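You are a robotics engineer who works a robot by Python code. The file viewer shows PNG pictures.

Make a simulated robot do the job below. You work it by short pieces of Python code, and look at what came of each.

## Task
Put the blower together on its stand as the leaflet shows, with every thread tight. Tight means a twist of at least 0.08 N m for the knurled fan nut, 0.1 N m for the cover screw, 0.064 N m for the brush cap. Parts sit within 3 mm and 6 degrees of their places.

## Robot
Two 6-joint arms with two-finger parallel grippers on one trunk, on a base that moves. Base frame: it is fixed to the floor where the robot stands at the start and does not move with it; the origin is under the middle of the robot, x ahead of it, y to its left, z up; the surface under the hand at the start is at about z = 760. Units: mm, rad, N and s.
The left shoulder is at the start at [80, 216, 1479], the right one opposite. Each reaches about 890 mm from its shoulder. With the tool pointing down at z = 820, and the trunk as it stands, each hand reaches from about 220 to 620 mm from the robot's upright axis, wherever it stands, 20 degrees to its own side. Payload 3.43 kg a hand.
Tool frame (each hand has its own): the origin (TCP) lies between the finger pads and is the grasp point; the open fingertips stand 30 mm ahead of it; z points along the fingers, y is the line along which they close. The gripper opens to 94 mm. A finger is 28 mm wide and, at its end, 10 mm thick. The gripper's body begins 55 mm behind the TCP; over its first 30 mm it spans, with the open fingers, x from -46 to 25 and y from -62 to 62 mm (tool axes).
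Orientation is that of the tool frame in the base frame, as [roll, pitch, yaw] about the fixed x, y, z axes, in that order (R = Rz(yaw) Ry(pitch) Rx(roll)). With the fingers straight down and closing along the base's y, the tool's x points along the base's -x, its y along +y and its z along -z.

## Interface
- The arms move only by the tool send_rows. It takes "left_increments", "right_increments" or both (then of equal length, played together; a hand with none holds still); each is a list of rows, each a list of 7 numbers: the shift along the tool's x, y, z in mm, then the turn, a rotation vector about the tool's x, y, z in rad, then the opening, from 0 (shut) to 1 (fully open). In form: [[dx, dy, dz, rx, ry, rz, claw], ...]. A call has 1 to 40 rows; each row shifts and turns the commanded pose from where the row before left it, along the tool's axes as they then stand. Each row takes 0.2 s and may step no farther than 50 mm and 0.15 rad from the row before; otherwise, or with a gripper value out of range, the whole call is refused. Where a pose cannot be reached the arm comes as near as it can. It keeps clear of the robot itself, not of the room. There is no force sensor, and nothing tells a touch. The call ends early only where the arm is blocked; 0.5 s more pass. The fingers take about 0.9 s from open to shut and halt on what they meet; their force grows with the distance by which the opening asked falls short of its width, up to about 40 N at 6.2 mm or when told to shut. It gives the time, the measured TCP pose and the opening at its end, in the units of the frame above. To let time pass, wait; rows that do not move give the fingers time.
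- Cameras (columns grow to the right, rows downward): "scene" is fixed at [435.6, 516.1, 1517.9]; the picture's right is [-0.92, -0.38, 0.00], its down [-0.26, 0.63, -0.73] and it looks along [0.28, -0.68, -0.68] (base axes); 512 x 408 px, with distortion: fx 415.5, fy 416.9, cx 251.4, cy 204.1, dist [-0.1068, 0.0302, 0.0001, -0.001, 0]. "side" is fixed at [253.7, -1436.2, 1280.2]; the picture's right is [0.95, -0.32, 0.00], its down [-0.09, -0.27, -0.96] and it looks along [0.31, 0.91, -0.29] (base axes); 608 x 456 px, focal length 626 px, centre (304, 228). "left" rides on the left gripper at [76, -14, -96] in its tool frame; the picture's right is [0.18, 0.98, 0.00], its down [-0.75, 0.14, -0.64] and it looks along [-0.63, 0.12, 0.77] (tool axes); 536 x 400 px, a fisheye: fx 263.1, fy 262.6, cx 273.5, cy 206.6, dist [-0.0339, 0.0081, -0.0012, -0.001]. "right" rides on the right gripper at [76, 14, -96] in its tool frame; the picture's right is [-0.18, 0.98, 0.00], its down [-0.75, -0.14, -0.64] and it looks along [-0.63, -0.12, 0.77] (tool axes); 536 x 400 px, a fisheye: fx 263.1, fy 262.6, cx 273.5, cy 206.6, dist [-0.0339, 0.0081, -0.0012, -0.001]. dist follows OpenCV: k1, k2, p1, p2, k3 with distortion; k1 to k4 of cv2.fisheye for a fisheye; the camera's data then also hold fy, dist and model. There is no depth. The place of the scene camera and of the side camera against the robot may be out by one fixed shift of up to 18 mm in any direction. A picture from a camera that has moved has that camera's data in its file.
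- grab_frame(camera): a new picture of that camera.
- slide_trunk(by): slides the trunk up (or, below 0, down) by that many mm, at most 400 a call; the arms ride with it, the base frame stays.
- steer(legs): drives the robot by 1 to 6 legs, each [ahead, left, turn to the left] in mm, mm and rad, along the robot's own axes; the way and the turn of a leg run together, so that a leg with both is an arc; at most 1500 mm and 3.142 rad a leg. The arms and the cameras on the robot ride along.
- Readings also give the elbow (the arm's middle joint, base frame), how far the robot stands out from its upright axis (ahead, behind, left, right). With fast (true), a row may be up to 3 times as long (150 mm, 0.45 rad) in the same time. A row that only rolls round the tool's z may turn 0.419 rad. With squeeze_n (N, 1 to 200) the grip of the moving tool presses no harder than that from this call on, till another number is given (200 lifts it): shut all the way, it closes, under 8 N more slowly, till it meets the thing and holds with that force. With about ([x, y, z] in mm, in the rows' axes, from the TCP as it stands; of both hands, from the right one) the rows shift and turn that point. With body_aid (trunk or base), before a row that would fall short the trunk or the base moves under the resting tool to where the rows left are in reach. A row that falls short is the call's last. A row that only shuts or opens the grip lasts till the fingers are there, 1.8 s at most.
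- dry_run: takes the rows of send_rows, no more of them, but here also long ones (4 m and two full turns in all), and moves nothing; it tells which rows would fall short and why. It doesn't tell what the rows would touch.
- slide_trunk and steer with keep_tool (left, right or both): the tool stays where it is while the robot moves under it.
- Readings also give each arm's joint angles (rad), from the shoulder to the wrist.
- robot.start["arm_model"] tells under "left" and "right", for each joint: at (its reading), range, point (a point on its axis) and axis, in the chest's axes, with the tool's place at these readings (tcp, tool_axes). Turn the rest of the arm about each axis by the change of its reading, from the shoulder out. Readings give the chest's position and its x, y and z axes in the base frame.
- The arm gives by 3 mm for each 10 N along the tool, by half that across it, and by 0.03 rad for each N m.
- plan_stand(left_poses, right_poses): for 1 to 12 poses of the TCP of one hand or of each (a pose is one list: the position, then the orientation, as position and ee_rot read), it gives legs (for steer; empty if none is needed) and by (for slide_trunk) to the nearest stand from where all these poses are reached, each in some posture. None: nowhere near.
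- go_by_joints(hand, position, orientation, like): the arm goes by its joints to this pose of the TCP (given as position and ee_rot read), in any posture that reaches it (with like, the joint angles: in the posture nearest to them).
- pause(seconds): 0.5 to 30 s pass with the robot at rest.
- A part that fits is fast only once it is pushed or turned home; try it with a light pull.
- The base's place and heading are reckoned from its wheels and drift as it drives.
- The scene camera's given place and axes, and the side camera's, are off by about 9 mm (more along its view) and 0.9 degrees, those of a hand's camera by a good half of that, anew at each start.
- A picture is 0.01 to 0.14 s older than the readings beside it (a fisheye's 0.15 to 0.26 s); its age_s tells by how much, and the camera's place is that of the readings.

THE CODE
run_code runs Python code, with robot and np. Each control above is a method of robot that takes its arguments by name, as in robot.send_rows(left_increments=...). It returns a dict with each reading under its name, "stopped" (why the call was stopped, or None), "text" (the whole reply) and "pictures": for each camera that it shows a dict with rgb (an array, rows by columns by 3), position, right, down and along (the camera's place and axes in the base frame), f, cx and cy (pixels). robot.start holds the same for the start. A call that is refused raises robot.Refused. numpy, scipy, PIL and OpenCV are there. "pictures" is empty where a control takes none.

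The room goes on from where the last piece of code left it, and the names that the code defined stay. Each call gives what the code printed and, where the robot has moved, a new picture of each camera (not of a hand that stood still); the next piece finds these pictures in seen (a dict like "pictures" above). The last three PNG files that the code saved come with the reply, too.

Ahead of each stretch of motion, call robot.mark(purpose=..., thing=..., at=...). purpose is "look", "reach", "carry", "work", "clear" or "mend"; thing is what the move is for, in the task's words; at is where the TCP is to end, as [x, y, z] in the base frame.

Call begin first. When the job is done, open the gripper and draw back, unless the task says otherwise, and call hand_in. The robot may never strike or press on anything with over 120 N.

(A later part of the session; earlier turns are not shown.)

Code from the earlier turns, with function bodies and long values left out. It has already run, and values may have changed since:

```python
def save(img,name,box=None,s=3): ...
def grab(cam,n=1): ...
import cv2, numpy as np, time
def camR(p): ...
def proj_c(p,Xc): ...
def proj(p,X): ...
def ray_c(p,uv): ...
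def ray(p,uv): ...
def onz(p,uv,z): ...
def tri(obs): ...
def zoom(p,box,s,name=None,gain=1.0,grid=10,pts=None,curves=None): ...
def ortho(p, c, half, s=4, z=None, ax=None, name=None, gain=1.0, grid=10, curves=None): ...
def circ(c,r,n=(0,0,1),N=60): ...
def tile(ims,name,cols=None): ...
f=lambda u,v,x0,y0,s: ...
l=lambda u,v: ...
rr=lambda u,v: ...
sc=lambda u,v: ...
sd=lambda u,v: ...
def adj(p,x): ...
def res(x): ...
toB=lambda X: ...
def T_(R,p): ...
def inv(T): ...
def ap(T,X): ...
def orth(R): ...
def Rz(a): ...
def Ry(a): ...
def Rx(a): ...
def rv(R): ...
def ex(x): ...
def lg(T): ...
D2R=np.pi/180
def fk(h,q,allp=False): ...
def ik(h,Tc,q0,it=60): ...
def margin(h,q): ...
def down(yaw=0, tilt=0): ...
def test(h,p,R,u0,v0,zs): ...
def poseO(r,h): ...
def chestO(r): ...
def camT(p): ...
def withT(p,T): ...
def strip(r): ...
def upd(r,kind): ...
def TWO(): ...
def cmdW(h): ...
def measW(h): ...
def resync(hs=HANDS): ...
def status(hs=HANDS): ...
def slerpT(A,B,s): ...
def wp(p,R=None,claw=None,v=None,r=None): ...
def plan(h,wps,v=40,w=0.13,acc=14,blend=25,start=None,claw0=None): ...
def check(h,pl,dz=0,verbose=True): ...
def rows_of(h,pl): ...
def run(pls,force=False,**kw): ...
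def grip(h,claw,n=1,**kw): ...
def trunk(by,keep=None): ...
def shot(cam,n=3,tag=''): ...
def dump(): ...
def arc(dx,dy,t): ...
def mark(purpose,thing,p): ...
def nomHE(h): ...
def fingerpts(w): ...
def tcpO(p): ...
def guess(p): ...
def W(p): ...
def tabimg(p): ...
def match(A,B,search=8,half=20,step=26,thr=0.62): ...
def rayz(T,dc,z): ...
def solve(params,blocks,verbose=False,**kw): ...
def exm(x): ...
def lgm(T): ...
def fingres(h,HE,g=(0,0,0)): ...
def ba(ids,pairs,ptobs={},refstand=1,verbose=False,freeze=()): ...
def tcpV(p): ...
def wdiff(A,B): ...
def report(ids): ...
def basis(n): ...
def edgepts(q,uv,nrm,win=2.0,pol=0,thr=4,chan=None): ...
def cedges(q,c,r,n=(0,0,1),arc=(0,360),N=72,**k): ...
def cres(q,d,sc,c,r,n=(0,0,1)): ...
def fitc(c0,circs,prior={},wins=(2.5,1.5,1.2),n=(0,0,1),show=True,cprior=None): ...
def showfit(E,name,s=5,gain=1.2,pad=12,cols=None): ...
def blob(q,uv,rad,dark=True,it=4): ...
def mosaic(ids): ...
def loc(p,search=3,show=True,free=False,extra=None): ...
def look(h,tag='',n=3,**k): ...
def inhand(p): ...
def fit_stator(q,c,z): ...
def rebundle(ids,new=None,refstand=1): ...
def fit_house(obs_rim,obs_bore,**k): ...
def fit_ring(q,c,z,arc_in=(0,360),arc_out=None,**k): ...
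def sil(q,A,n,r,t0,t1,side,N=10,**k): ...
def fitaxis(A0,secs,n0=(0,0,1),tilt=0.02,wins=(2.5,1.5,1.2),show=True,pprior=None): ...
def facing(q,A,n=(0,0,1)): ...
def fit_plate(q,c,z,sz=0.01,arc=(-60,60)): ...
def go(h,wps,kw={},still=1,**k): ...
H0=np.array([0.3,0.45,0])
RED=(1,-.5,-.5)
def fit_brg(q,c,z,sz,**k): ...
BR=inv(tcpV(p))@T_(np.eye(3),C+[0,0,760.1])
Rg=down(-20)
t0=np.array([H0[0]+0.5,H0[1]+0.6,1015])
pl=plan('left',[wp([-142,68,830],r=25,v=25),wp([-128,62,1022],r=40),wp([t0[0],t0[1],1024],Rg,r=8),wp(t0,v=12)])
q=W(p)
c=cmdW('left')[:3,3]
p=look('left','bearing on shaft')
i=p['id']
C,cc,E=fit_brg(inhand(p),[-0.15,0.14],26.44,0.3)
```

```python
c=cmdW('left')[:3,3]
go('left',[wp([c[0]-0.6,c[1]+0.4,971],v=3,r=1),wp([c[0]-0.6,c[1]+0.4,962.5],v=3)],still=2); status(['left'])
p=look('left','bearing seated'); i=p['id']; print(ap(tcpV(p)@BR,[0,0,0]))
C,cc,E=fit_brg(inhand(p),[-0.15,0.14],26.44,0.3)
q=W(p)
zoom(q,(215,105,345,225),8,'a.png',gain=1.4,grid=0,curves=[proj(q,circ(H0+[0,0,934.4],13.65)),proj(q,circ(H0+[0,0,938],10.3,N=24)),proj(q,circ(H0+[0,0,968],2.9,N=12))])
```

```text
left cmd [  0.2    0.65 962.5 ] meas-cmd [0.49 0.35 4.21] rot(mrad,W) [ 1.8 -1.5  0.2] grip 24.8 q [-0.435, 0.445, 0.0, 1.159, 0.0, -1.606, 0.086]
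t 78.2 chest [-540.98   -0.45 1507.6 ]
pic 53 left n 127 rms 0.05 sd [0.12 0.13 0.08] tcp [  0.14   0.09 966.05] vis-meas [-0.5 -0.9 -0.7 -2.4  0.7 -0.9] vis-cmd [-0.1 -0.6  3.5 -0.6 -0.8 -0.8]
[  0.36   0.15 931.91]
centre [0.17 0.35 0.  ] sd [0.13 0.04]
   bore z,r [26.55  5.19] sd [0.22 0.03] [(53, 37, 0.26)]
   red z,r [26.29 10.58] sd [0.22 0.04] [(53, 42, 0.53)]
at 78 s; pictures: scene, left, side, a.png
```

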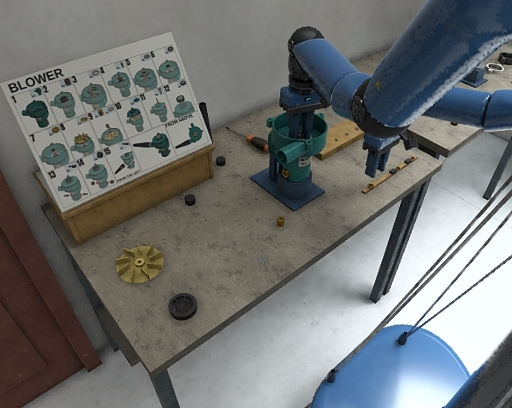

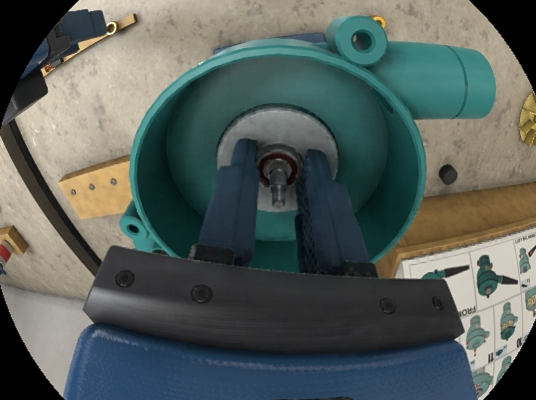

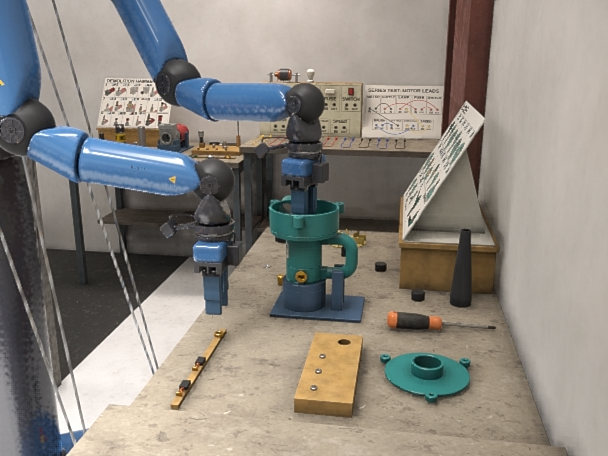

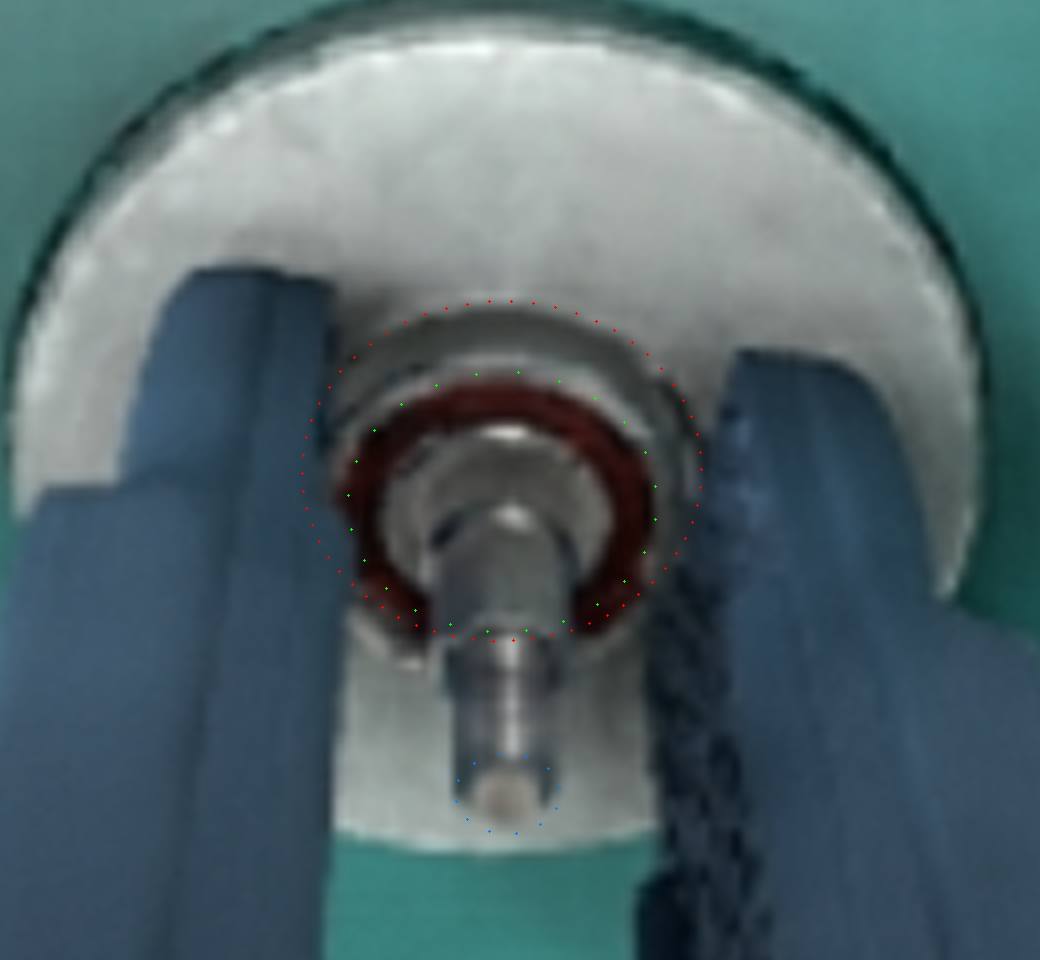

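```python
c=cmdW('left')[:3,3]
run({'left':[(T_(Rg,c+[0,0,3]),0.33),(T_(Rg,c+[0,0,4.5]),0.33),(T_(Rg,c+[0,0,4.5]),0.33),(T_(Rg,c+[0,0,4.5]),0.33)]})
p=look('left','bearing released'); i=p['id']
for j in (53,i):
    C,cc,E=fitc(H0[:2],{'red':dict(z=938.5,r=10.3,sr=.05,obs=[(j,(0,360),-1,RED)])},wins=(2,1.2),cprior=0.02)
C,cc,E=fitc([-142.2,67.2],{'red':dict(z=767.8,r=10.3,sr=.05,obs=[(49,(0,360),-1,RED)])},wins=(2,1.2),cprior=0.02)
C,cc,E=fitc(H0[:2],{'out':dict(z=934.3,r=33.3,sr=.05,obs=[(i,(-40,10),-1,(1,-1,0)),(50,(0,360),-1,(1,-1,0)),(46,(-60,110),-1,(1,-1,0))])},cprior=0.3)
q=W(p)
zoom(q,(215,105,345,225),8,'a.png',gain=1.4,grid=0,curves=[proj(q,circ(H0+[0,0,934.4],13.65)),proj(q,circ(H0+[0,0,938],10.3,N=24)),proj(q,circ(H0+[0,0,968],2.9,N=12))])
```

```text
pic 54 left n 124 rms 0.05 sd [0.12 0.13 0.09] tcp [ -0.24  -0.17 966.85] vis-meas [ 0.7 -0.1 -0.6 -2.6 -0.4 -1. ] vis-cmd [-0.4 -0.8 -0.1 -0.2  0.1 -0.9]
centre [0.3  0.43 0.  ] sd [0.02 0.02]
   red z,r [939.22  10.36] sd [0.11 0.03] [(53, 35, 0.45)]
centre [0.3  0.46 0.  ] sd [0.02 0.02]
   red z,r [938.93  10.41] sd [0.08 0.03] [(54, 43, 0.37)]
centre [-142.2    67.21    0.  ] sd [0.02 0.02]
   red z,r [767.6   10.27] sd [0.06 0.02] [(49, 71, 0.27)]
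centre [-0.39  0.17  0.  ] sd [0.09 0.04]
   out z,r [935.91  33.39] sd [0.14 0.04] [(54, 10, 0.15), (50, 39, 0.28), (46, 28, 0.25)]
at 79 s; pictures: scene, left, side, a.png
```

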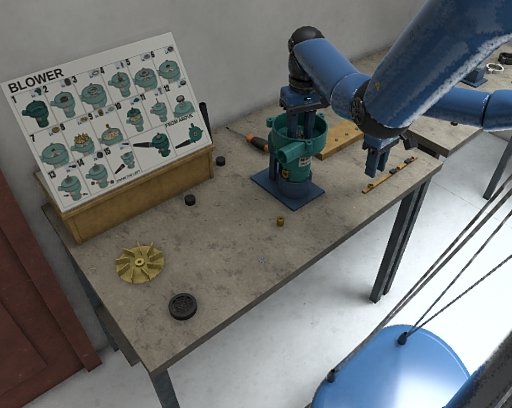

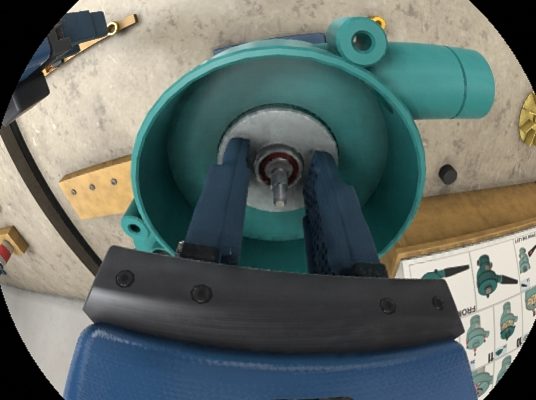

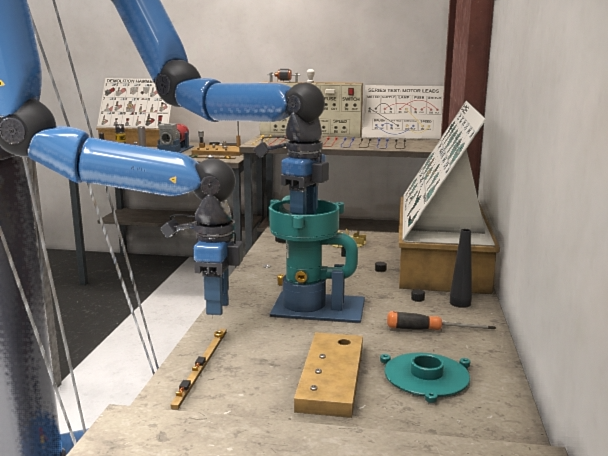

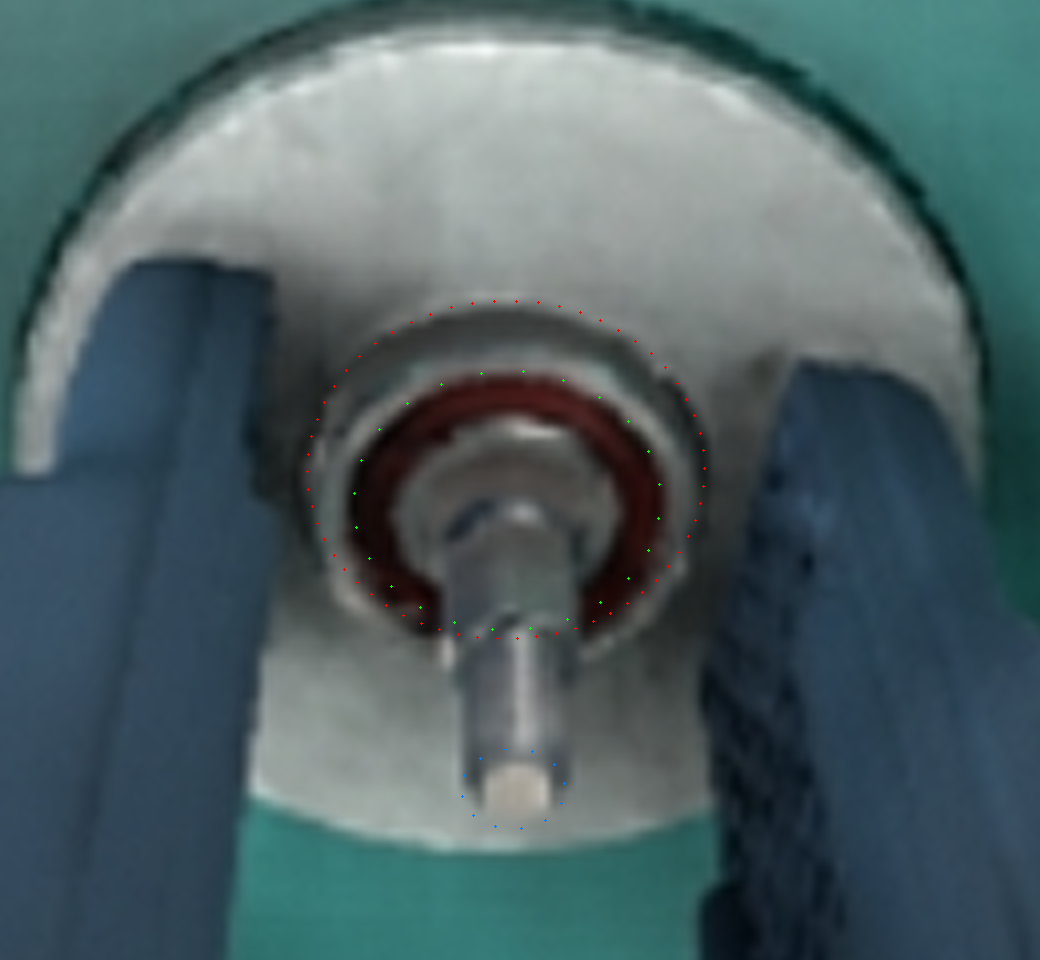

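```python
mark('work','bearing',[0.3,0.45,968.5])
c=cmdW('left')[:3,3]+[0.2,0.4,0]
pl=plan('left',[wp([c[0],c[1],972.5],v=5)]); pl+= [(pl[-1][0],0.14)]
pl+=plan('left',[wp([c[0],c[1],962],v=3)],start=pl[-1][0],claw0=0.14); pl+=pl[-1:]*2
run({'left':pl}); status(['left'])
p=look('left','bearing pressed')
```

```text
left cmd [  0.4    1.05 962.  ] meas-cmd [-0.11  0.08  8.61] rot(mrad,W) [ 1.1 -3.3  0.2] grip 12.7 q [-0.433, 0.445, 0.0, 1.171, 0.0, -1.614, 0.086]
t 82.3 chest [-543.35   -0.67 1506.9 ]
pic 55 left n 129 rms 0.05 sd [0.12 0.13 0.08] tcp [  0.47   0.37 969.62] vis-meas [ 0.2 -0.8 -1.  -2.4 -0.6 -0.5] vis-cmd [ 0.1 -0.7  7.6 -1.4 -4.  -0.3]
at 82 s; pictures: scene, left, side
```

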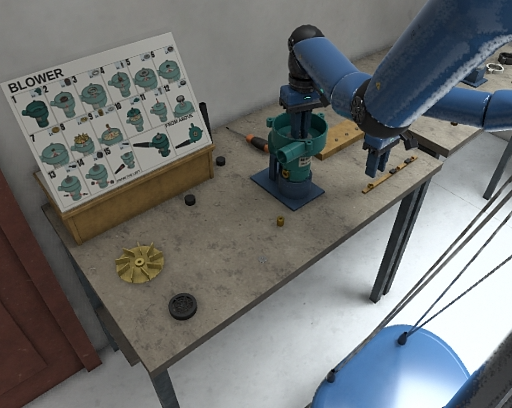

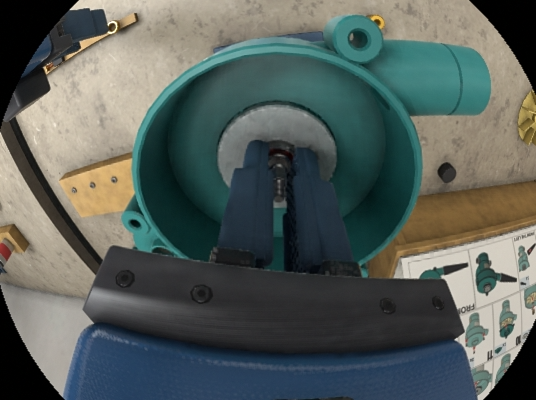

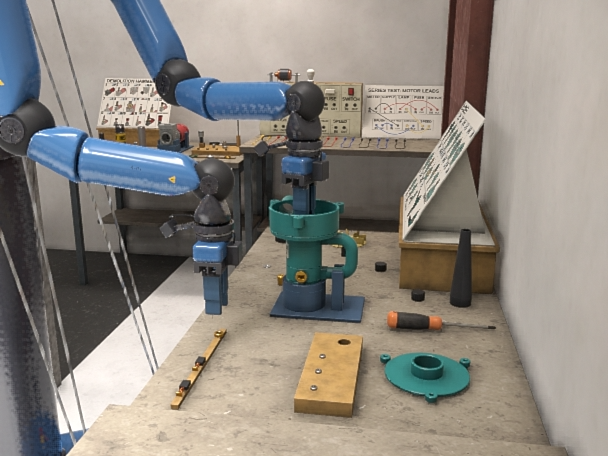

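```python
mark('clear','bearing',[40,445,950])
c=cmdW('left')[:3,3]
pl=plan('left',[wp([c[0],c[1],975],v=12,claw=0.16,r=3),wp([c[0],c[1],1022],claw=0.25,r=22),wp([20,220,1025],down(0),0.35,r=80),wp([40,445,950],down(15),0.4)])
check('left',pl); run({'left':pl+pl[-1:]})
p=look('left','over fan')
YL=(1,0.3,-1.3)
Cs,c_sp,E=fitc([-131,-168],{'out':dict(z=774.5,r=9,obs=[(47,(-50,50),-1,YL),(22,(-20,100),-1,YL),(20,(-20,100),-1,YL),(33,(40,110),-1,YL)]),'in':dict(z=774.5,r=5.3,obs=[(47,(0,360),1),(22,(0,360),1),(20,(0,360),1),(1,(0,360),1)])},wins=(3,1.5,1.2))
ims=[ortho(W(i),[Cs[0],Cs[1],774.5],18,s=12,gain=1.3,grid=5,curves=[circ(Cs+[0,0,c_sp[k][0]],c_sp[k][1],N=30) for k in c_sp]) for i in (47,22)]
ims+=[ortho(W(i),[Cs[0],Cs[1],770],18,s=12,gain=1.3,grid=5,ax=facing(W(i),Cs+[0,0,770])) for i in (49,33)]
tile(ims,'a.png'); ortho(W(p),[46,452,772],65,s=8,gain=1.2,name='b.png')
```

```text
left rows 17 worst margin,joint,row (np.float64(0.175), 5, 7) err 0.0 end q [ 0.43  0.63  0.    0.79 -0.   -1.43 -0.17]
pic 56 left n 191 rms 0.04 sd [0.13 0.21 0.13] tcp [ 38.5  444.38 949.44] vis-meas [-1.   0.6  0.2 -2.3  4.4 -0.5] vis-cmd [-1.5 -0.6 -0.6 -3.3  2.7 -2.2]
centre [-131.4  -168.11    0.  ] sd [0.02 0.02]
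   out z,r [774.56   8.18] sd [0.09 0.03] [(47, 20, 0.1), (22, 24, 0.16), (20, 24, 0.17), (33, 4, 0.93)]
   in z,r [774.79   6.17] sd [0.07 0.01] [(47, 48, 0.12), (22, 43, 0.08), (20, 72, 0.09), (1, 72, 0.37)]
at 86 s; pictures: scene, left, side, a.png, b.png
```

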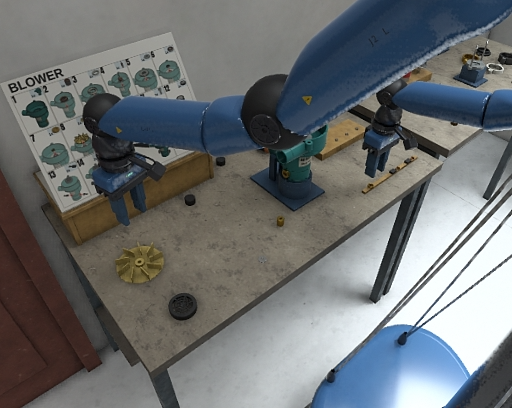

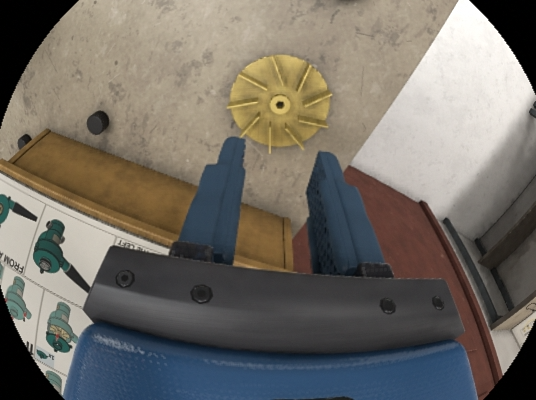

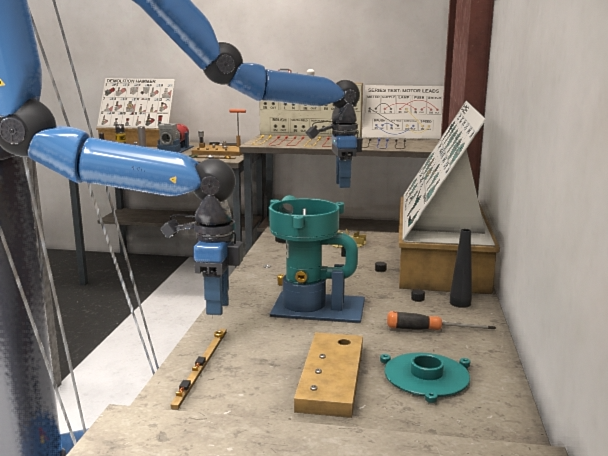

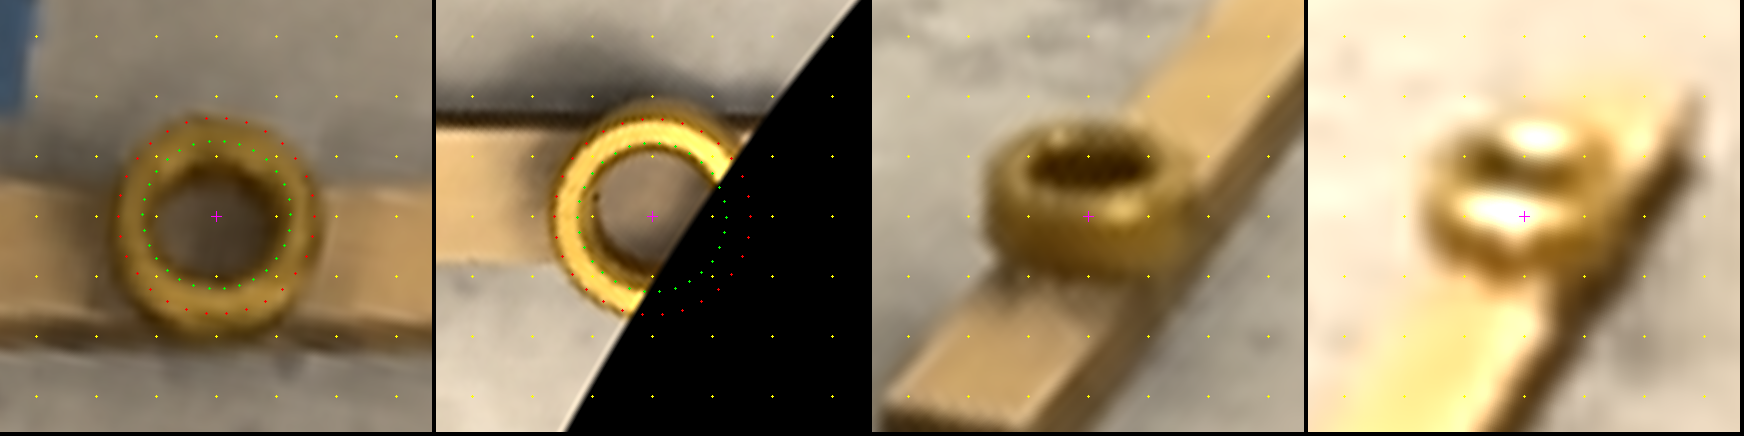

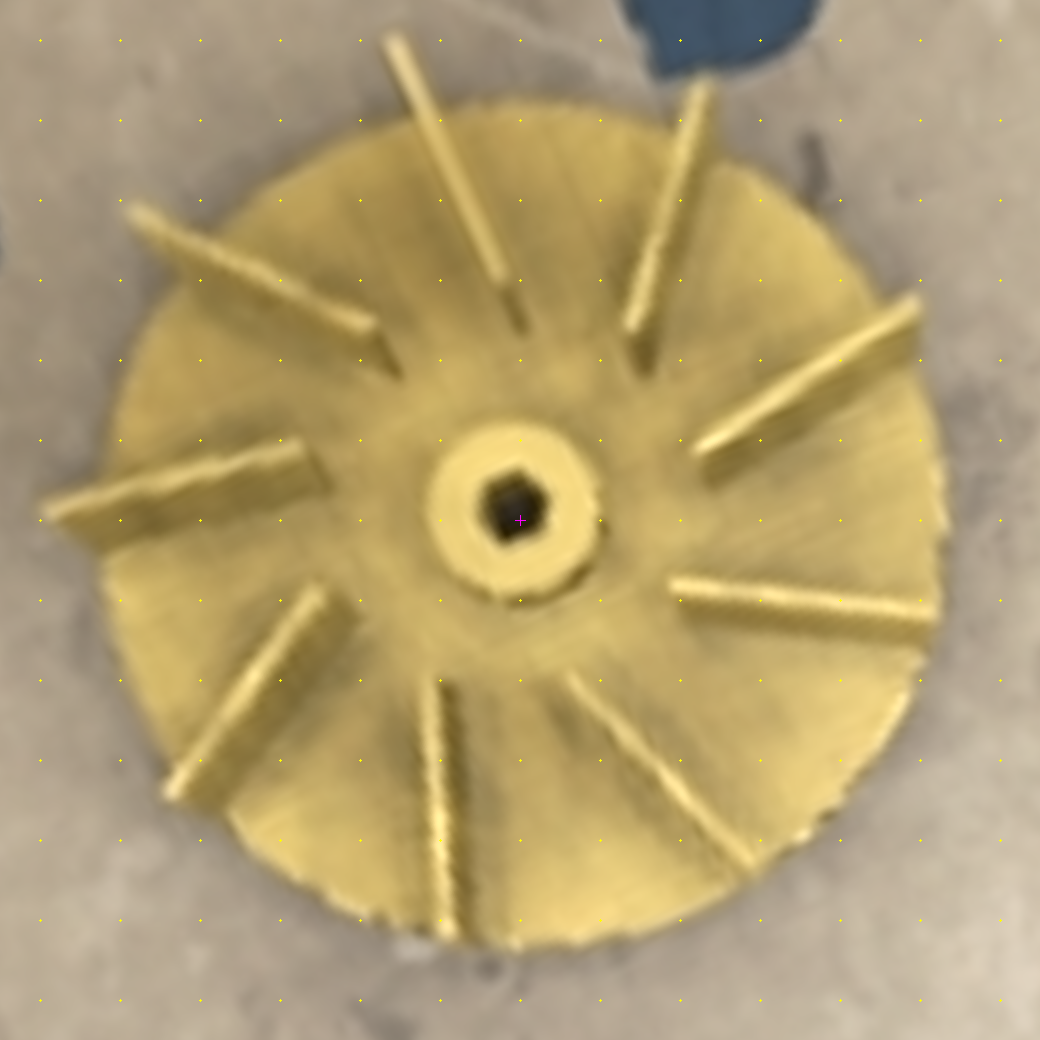

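```python
mark('reach','spacer',[-131.4,-168.1,799.7])
go('right',[wp([-130.7,-167.6,815],claw=0.29,r=5,v=22),wp([-130.7,-167.6,799.9],claw=0.28,v=10)],still=0)
grip('right',0.0,squeeze_n=20); status(['right'])
p=look('right','spacer held'); i=p['id']
C,cc,E=fitc([-131.4,-168.1],{'in':dict(z=774.8,r=5.6,sz=.01,obs=[(i,(0,360),1)])},wins=(2,1.2))
SP=inv(tcpV(p))@T_(np.eye(3),C+[0,0,768]); print(SP[:3,3])
q=W(p); zoom(q,(235,130,305,200),10,'a.png',gain=1.4,grid=0,curves=[E[0][2],proj(q,circ(C+[0,0,774.3],8.7,N=30)),proj(q,circ(C+[0,0,768],8.7,N=30))])
```

```text
right cmd [-130.7 -167.6  799.9] meas-cmd [0.2  0.44 0.05] rot(mrad,W) [-0.1  4.4  3.1] grip 16.6 q [-0.148, 0.028, 0.0, 1.197, 0.003, -1.23, 0.141]
t 88.8 chest [-540.17   -0.71 1508.5 ]
pic 57 right n 120 rms 0.06 sd [0.06 0.09 0.04] tcp [-130.69 -168.01  799.25] vis-meas [-0.2 -0.8 -0.7 -0.2  1.3  0.9] vis-cmd [ 0.  -0.4 -0.7 -0.3  5.7  4. ]
centre [-131.78 -167.79    0.  ] sd [0.03 0.03]
   in z,r [774.8    5.07] sd [0.01 0.02] [(57, 69, 0.26)]
[ 0.92  0.24 31.25]
at 89 s; pictures: scene, right, side, a.png
```

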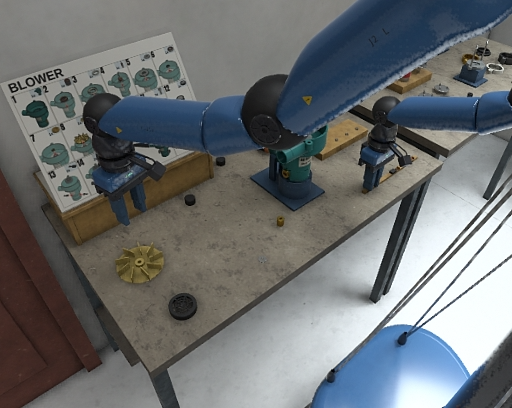

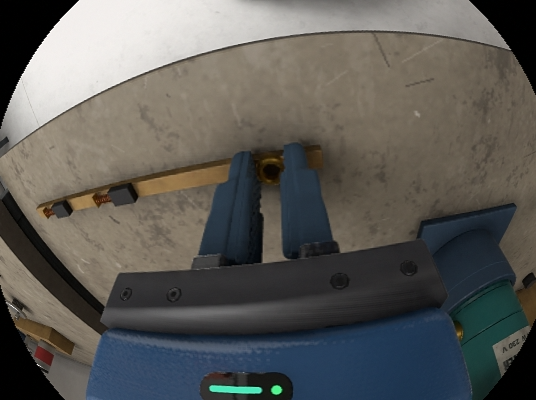

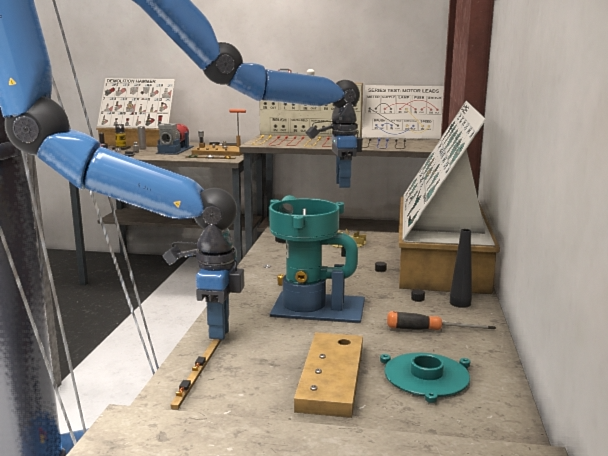

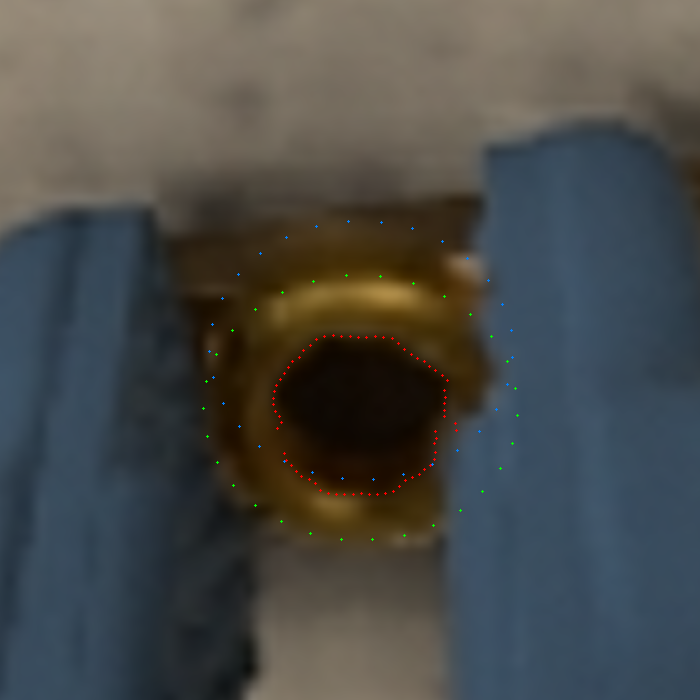

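```python
SP[:3,3]=[0.6,0.1,31.25]
mark('carry','spacer',[0.9,0.7,970.5])
Rg=down(25); t0=np.array([H0[0]+0.4,H0[1],978])-Rg@SP[:3,3]
pr=plan('right',[wp([-131,-168,835],r=25,v=25),wp([-110,-140,1020],down(12),r=45),wp([t0[0],t0[1],1020],Rg,r=9),wp(t0,v=10)])
check('right',pr); run({'right':pr+pr[-1:]*2})
p=look('right','spacer over shaft'); i=p['id']; b=ap(tcpV(p)@SP,[0,0,0]); print(b)
c=cmdW('right')[:3,3]; d=(H0-b)*[1,1,0]*0.7
go('right',[wp(c+d+[0,0,-7],v=8,r=2),wp(c+d+[0,0,-17],v=6)],still=2)
p=look('right','spacer on tip'); i=p['id']; b=ap(tcpV(p)@SP,[0,0,0]); print(b)
ims=[]
for j in (i-1,i):
    q=W(j); ims.append(zoom(q,(235,115,305,205),11,gain=1.6,grid=0,curves=[proj(q,ap(tcpV(j)@SP,circ([0,0,6.7],5.2,N=24))),proj(q,circ(H0+[0,0,945.5],4.9,N=24)),proj(q,circ(H0+[0,0,968],2.9,N=12))]))
tile(ims,'a.png')
```

```text
right rows 14 worst margin,joint,row (np.float64(0.093), 5, 7) err 0.0 end q [-0.44  0.45  0.    1.28  0.   -1.73  0.  ]
pic 58 right n 432 rms 0.08 sd [0.07 0.1  0.04] tcp [   0.61    0.84 1008.  ] vis-meas [ 1.2 -0.1 -0.9  0.2  2.3  0. ] vis-cmd [-0.7  0.2 -1.2 -2.4 -0.3 -2.2]
[  0.03   0.6  976.75]
pic 59 right n 393 rms 0.07 sd [0.07 0.09 0.04] tcp [  1.15   0.61 991.55] vis-meas [ 0.7 -0.2 -0.5  0.5  1.6  0.6] vis-cmd [-0.3  0.1 -0.7 -2.1 -1.  -2.6]
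[  0.6    0.38 960.3 ]
at 93 s; pictures: scene, right, side, a.png
```

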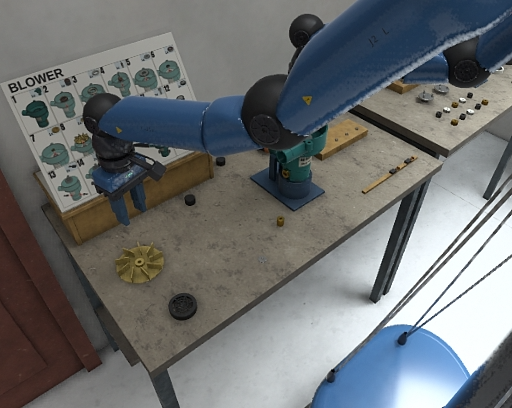

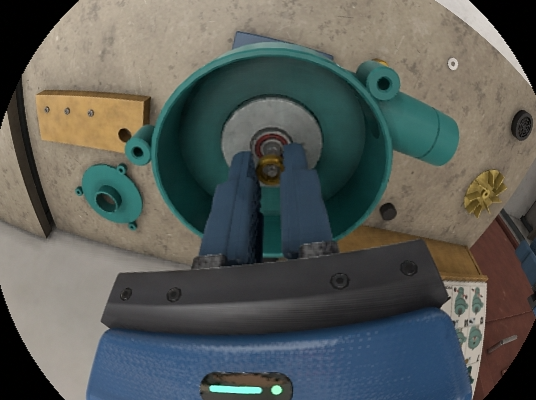

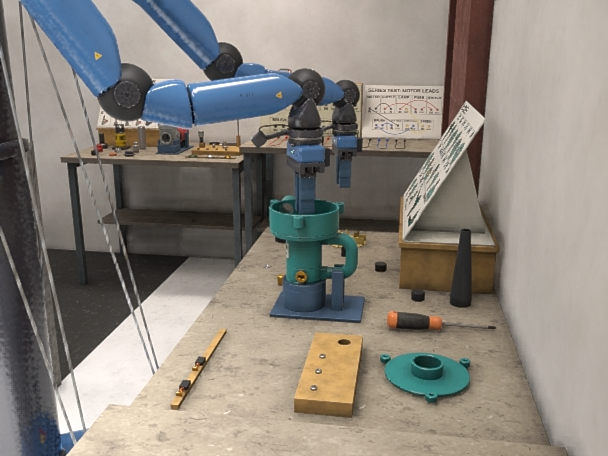

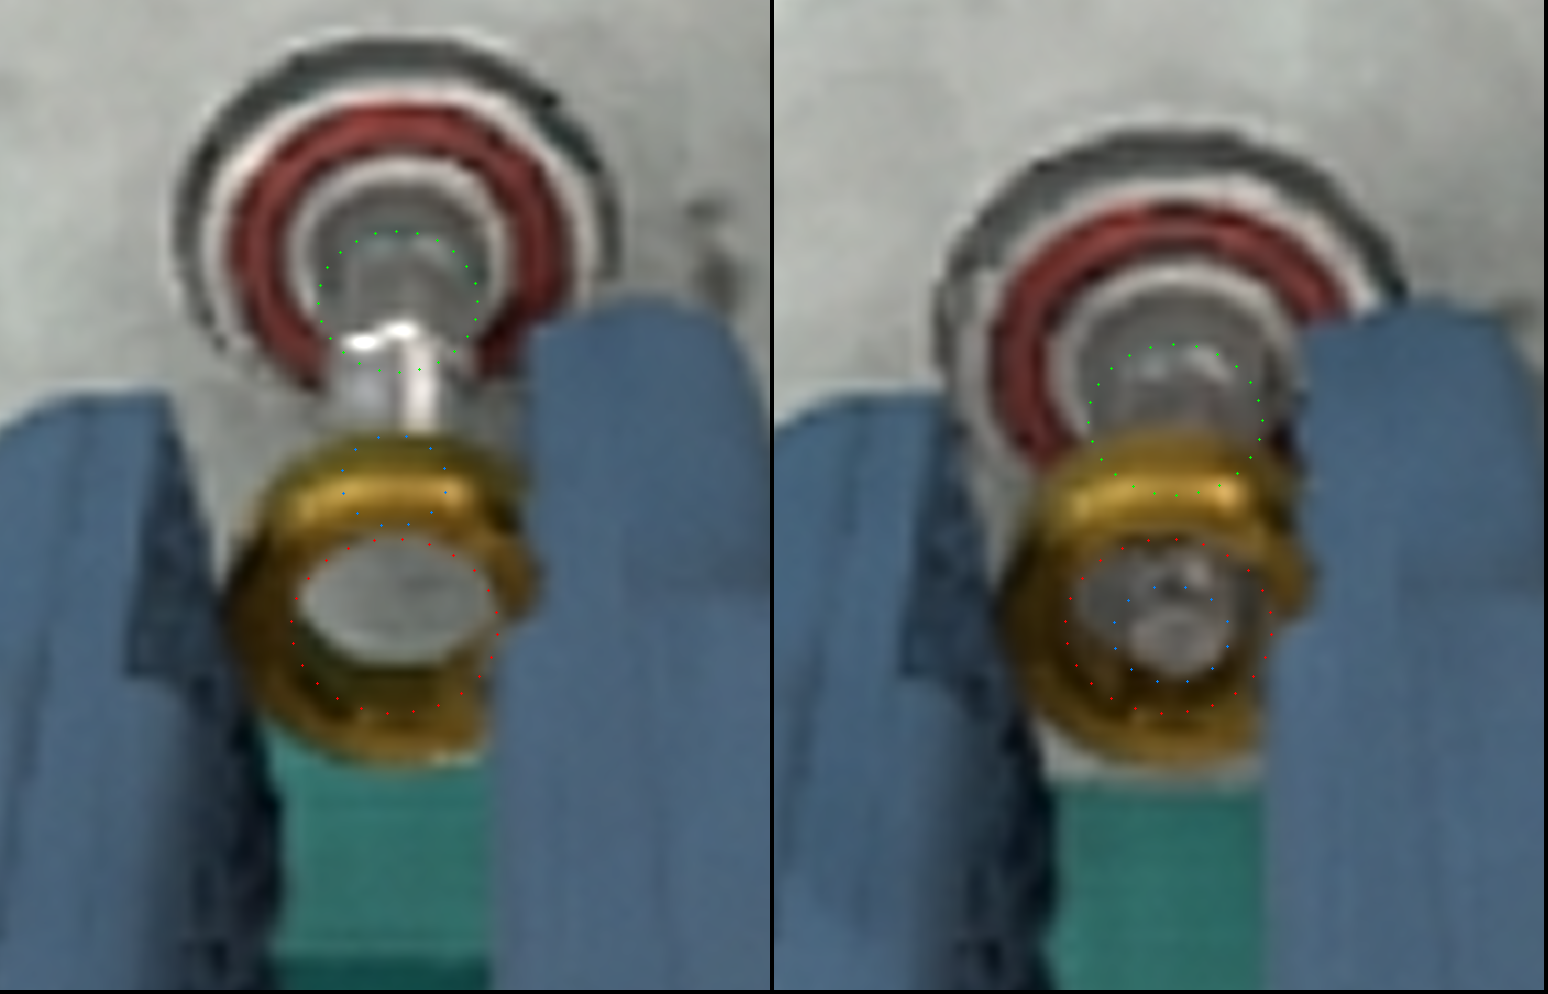

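```python
c=cmdW('right')[:3,3]+[-0.25,0.35,0]
go('right',[wp([c[0],c[1],989],v=4,r=1),wp([c[0],c[1],969.5],v=4)],still=2); status(['right'])
p=look('right','spacer down'); b=ap(tcpV(p)@SP,[0,0,0]); print(b)
if b[2]<940.6:
    c=cmdW('right')[:3,3]
    run({'right':[(T_(Rg,c+[0,0,2.5]),0.27),(T_(Rg,c+[0,0,3]),0.28),(T_(Rg,c+[0,0,3]),0.28),(T_(Rg,c+[0,0,3]),0.28)]})
    p=look('right','spacer released',n=6)
q=W(p); zoom(q,(235,130,310,225),11,'a.png',gain=1.8,grid=0,curves=[proj(q,circ(H0+[0,0,945.6],8.7,N=24)),proj(q,circ(H0+[0,0,968],2.9,N=12))])
```

```text
right cmd [  1.23   0.86 969.5 ] meas-cmd [-0.51  1.4   1.11] rot(mrad,W) [-2.6 -2.6 -3.2] grip 16.5 q [-0.443, 0.447, 0.0, 1.175, -0.002, -1.618, 0.009]
t 94.9 chest [-540.62   -0.49 1508.6 ]
pic 60 right n 332 rms 0.08 sd [0.07 0.09 0.04] tcp [  0.48   0.97 970.97] vis-meas [-0.2 -1.3  0.4  1.9 -0.2  0.6] vis-cmd [-0.7  0.1  1.5 -0.7 -2.8 -2.6]
[ -0.02   0.78 939.72]
pic 61 right n 337 rms 0.07 sd [0.07 0.09 0.04] tcp [  0.1    1.04 971.65] vis-meas [-0.2 -0.4 -0.6  1.8  0.2  0.6] vis-cmd [-1.1  0.2 -0.8 -0.8 -2.3 -2.6]
at 96 s; pictures: scene, right, side, a.png
```

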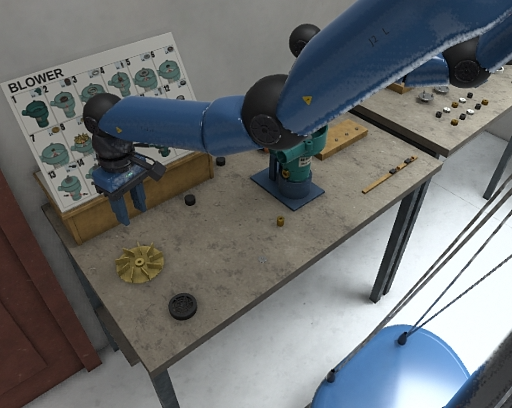

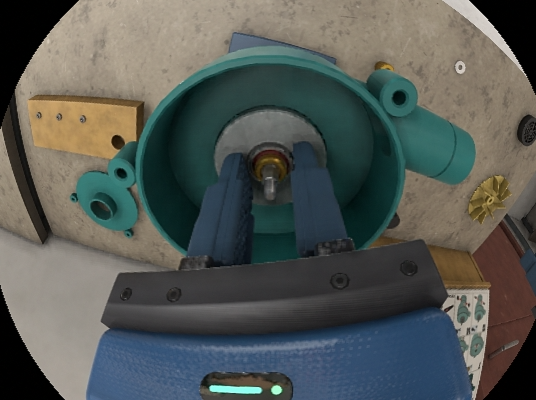

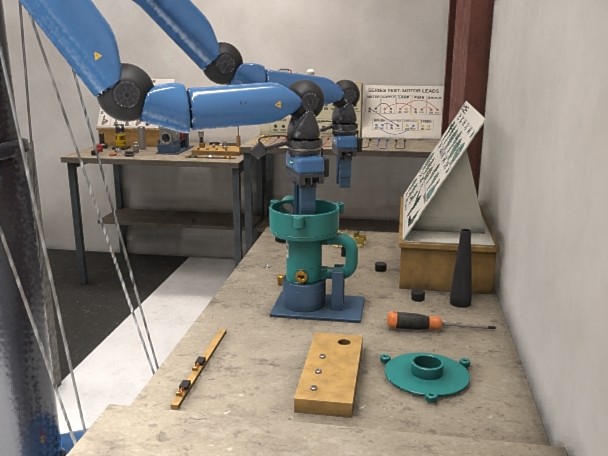

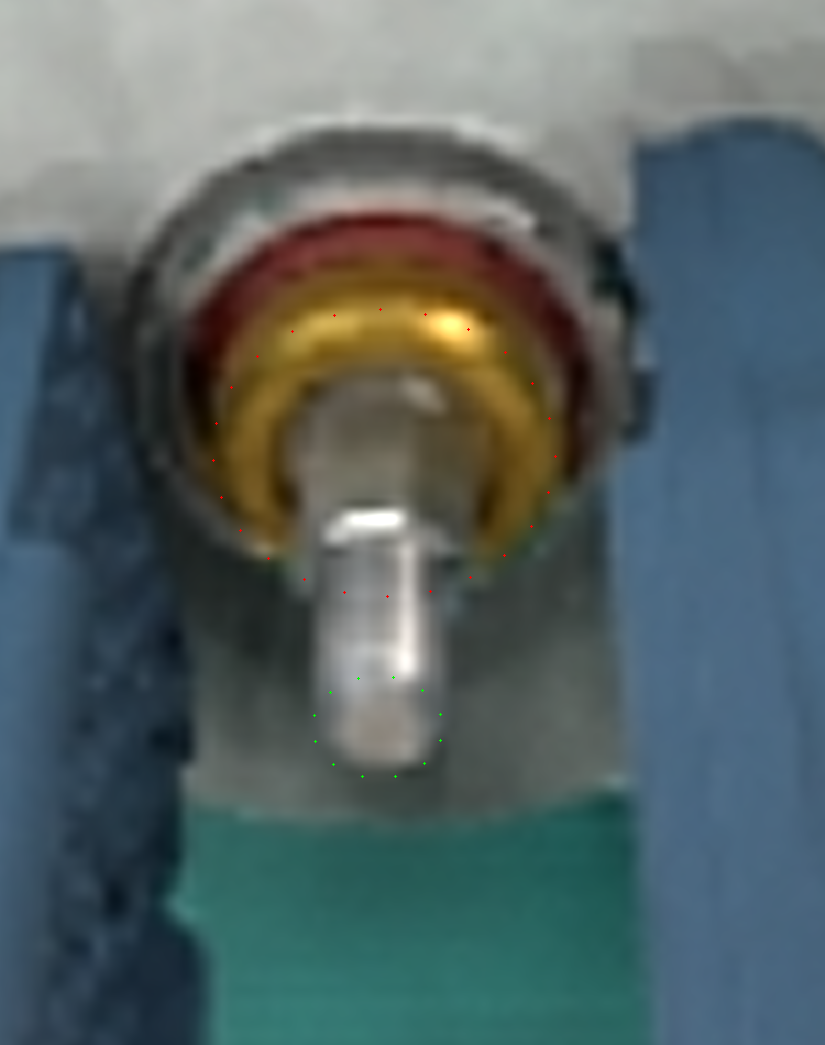

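```python
SH=np.array([0.2,0.7,0])
ims=[]
for i,cc in ((61,SH+[0,0,953]),(54,SH+[0,0,953]),(46,SH+[0,0,953]),(29,np.array([98.3,-190.9,895])),(20,np.array([98.3,-190.9,895]))):
    q=W(i); v=q['position']-cc; print(i,'azim',np.degrees(np.arctan2(v[1],v[0]))%360)
    ims.append(ortho(q,cc,(8,16),s=24,ax=facing(q,cc),gain=1.6,grid=2))
tile(ims,'a.png')
Cf,cf,E=fitc([47,452.5],{'hub':dict(z=772,r=11,obs=[(56,(0,360),-1),(12,(0,360),-1),(21,(0,360),-1),(0,(0,360),-1)]),'hole':dict(z=772,r=4.3,obs=[(56,(0,360),1),(12,(0,360),1),(21,(0,360),1),(0,(0,360),1)]),
  'disc':dict(z=762.5,r=55,obs=[(56,(0,360),-1,YL),(21,(60,250),-1,YL),(0,(0,360),-1,YL)])},wins=(2,1.2))
bl={}
for nm,a,b in [('in0',(503,283),None)]: pass
tile([ortho(W(56),Cf+[0,0,783],35,s=11,gain=1.2,grid=5),ortho(W(21),Cf+[0,0,783],35,s=11,gain=1.3,grid=5)],'b.png')
```

```text
61 azim 192.74213618617992
54 azim 172.06248952817572
46 azim 194.13114851511588
29 azim 190.72799572859807
20 azim 184.50836707783267
centre [ 48.08 453.21   0.  ] sd [0.04 0.03]
   hub z,r [769.98  10.61] sd [0.08 0.03] [(56, 72, 0.11), (12, 70, 0.14), (21, 72, 0.13), (0, 72, 0.15)]
   hole z,r [769.98   4.14] sd [0.07 0.03] [(56, 72, 0.2), (12, 72, 0.15), (21, 72, 0.08), (0, 72, 0.32)]
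   disc z,r [762.22  54.86] sd [0.12 0.04] [(56, 66, 0.13), (21, 32, 0.14), (0, 67, 0.13)]
at 96 s; pictures: a.png, b.png
```

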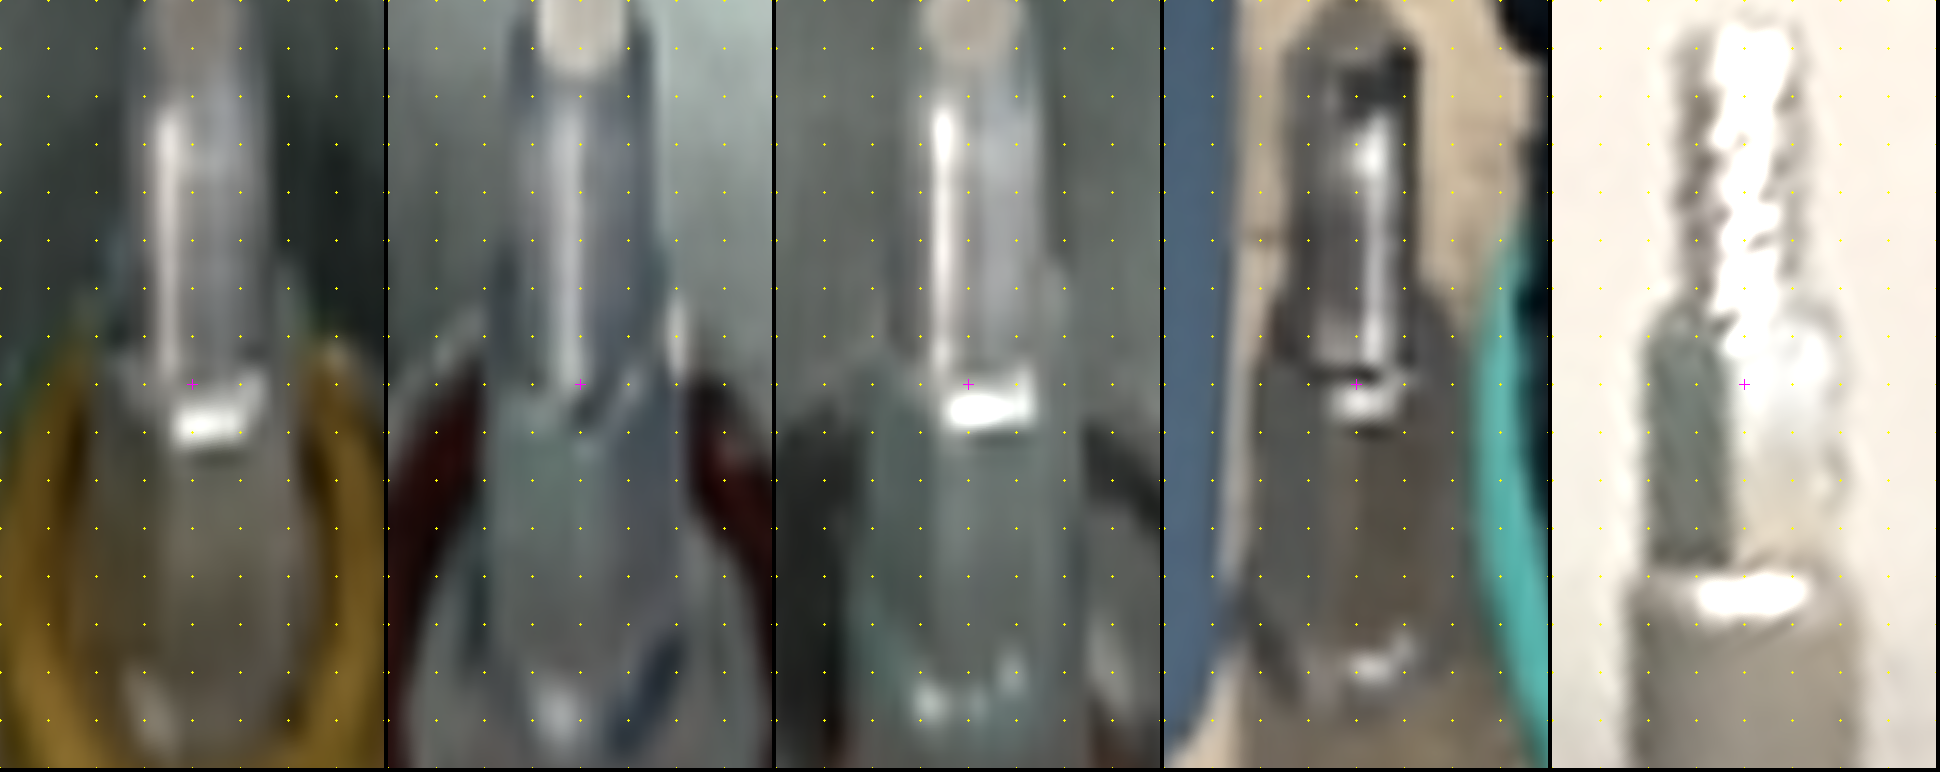

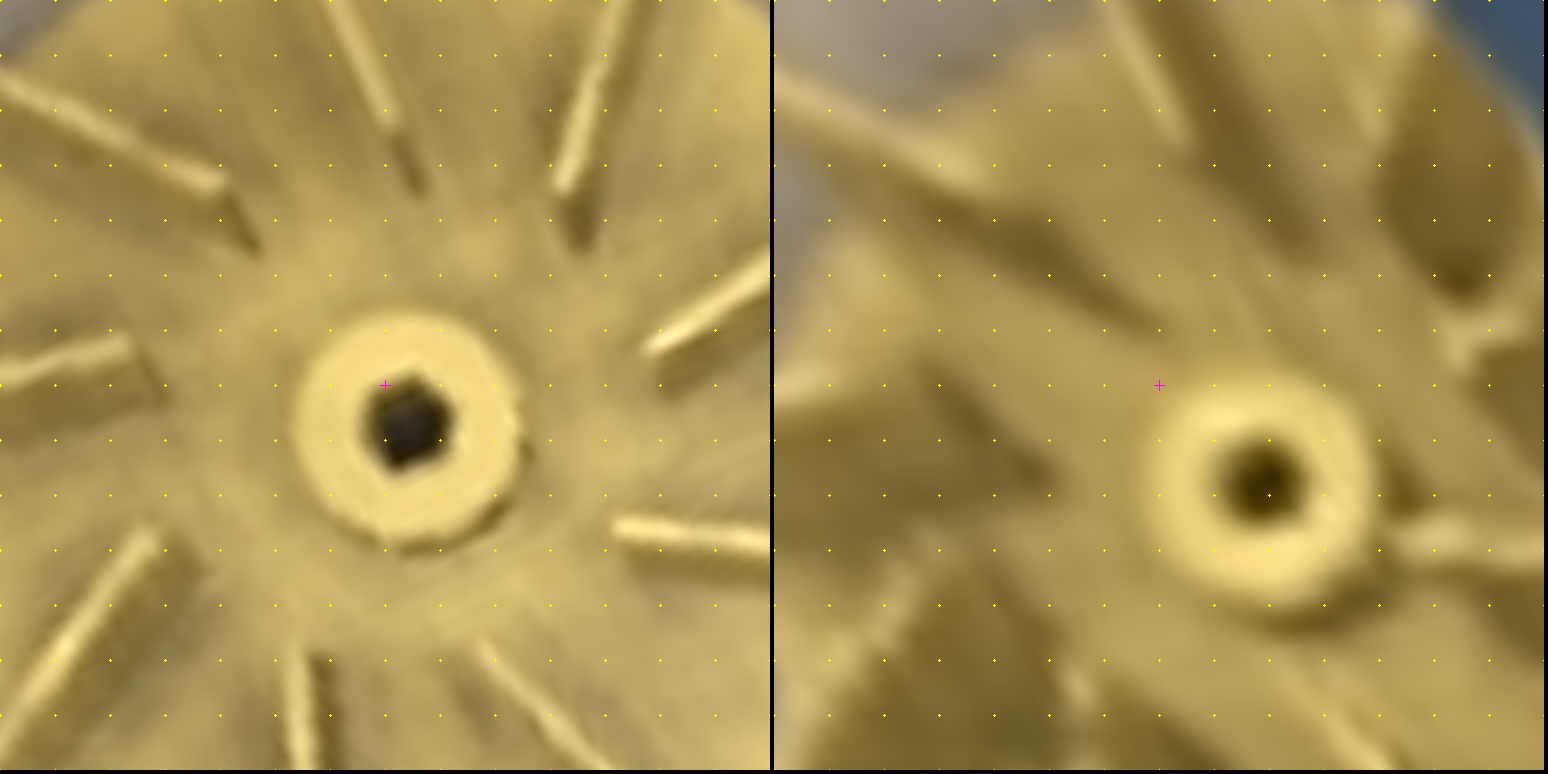

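```python
mark('clear','spacer',[-70,-270,1020])
c=cmdW('right')[:3,3]
pr=plan('right',[wp([c[0],c[1],1022],claw=0.28,r=22),wp([-70,-270,1020],down(10),0.2)])
check('right',pr); run({'right':pr})
FC=np.array([48.08,453.21,0])
im=ortho(W(56),FC+[40,8,779.8],25,s=16,gain=1.1,grid=5,name='a.png')
Rf=down(24,15); GP=np.array([0,0,24.]); g=FC+[24+19*np.cos(24*D2R),-0.4+19*np.sin(24*D2R),773.5]; tg=g-Rf@GP; print(tg)
mark('reach','fan',tg)
pl=plan('left',[wp(tg+[-8,-3.5,155],Rf,0.11)]); check('left',pl); check('left',[(T_(Rf,tg),0)],dz=-120); run({'left':pl})
trunk(-120); status()
p=look('left','pre fan',n=6)
ortho(W(p),FC+[22,4,779.8],45,s=11,gain=1.1,grid=5,name='b.png')
```

```text
right rows 11 worst margin,joint,row (np.float64(0.097), 5, 10) err 0.0 end q [ 0.13  0.13  0.    1.78  0.   -1.91 -0.31]
[ 83.76 458.01 796.68]
left rows 6 worst margin,joint,row (np.float64(0.586), 5, 0) err 0.0 end q [ 0.42  0.55  0.    0.91 -0.   -1.2  -0.  ]
left rows 1 worst margin,joint,row (np.float64(0.582), 3, 0) err 0.0 end q [ 0.42  0.65  0.    0.62 -0.   -1.01 -0.  ]
left cmd [ 75.83 454.43 831.68] meas-cmd [-1.51  1.08  0.16] rot(mrad,W) [-1.9  0.8  3.1] grip 10.9 q [0.424, 0.552, 0.0, 0.913, 0.002, -1.204, 0.0]
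right cmd [ -69.93 -270.08  900.  ] meas-cmd [-0.71  0.48  1.35] rot(mrad,W) [-2.4  0.1 -3.4] grip 18.5 q [0.133, 0.122, 0.0, 1.784, -0.003, -1.908, -0.307]
t 102.7 chest [-539.9     0.11 1390.4 ]
pic 62 left n 67 rms 0.06 sd [0.19 0.15 0.11] tcp [ 75.12 453.24 832.39] vis-meas [ 0.8 -2.3  0.5  0.7  0.5 -1.1] vis-cmd [-0.7 -1.2  0.7 -1.3  1.3  2. ]
at 103 s; pictures: scene, right, left, side, a.png, b.png
```

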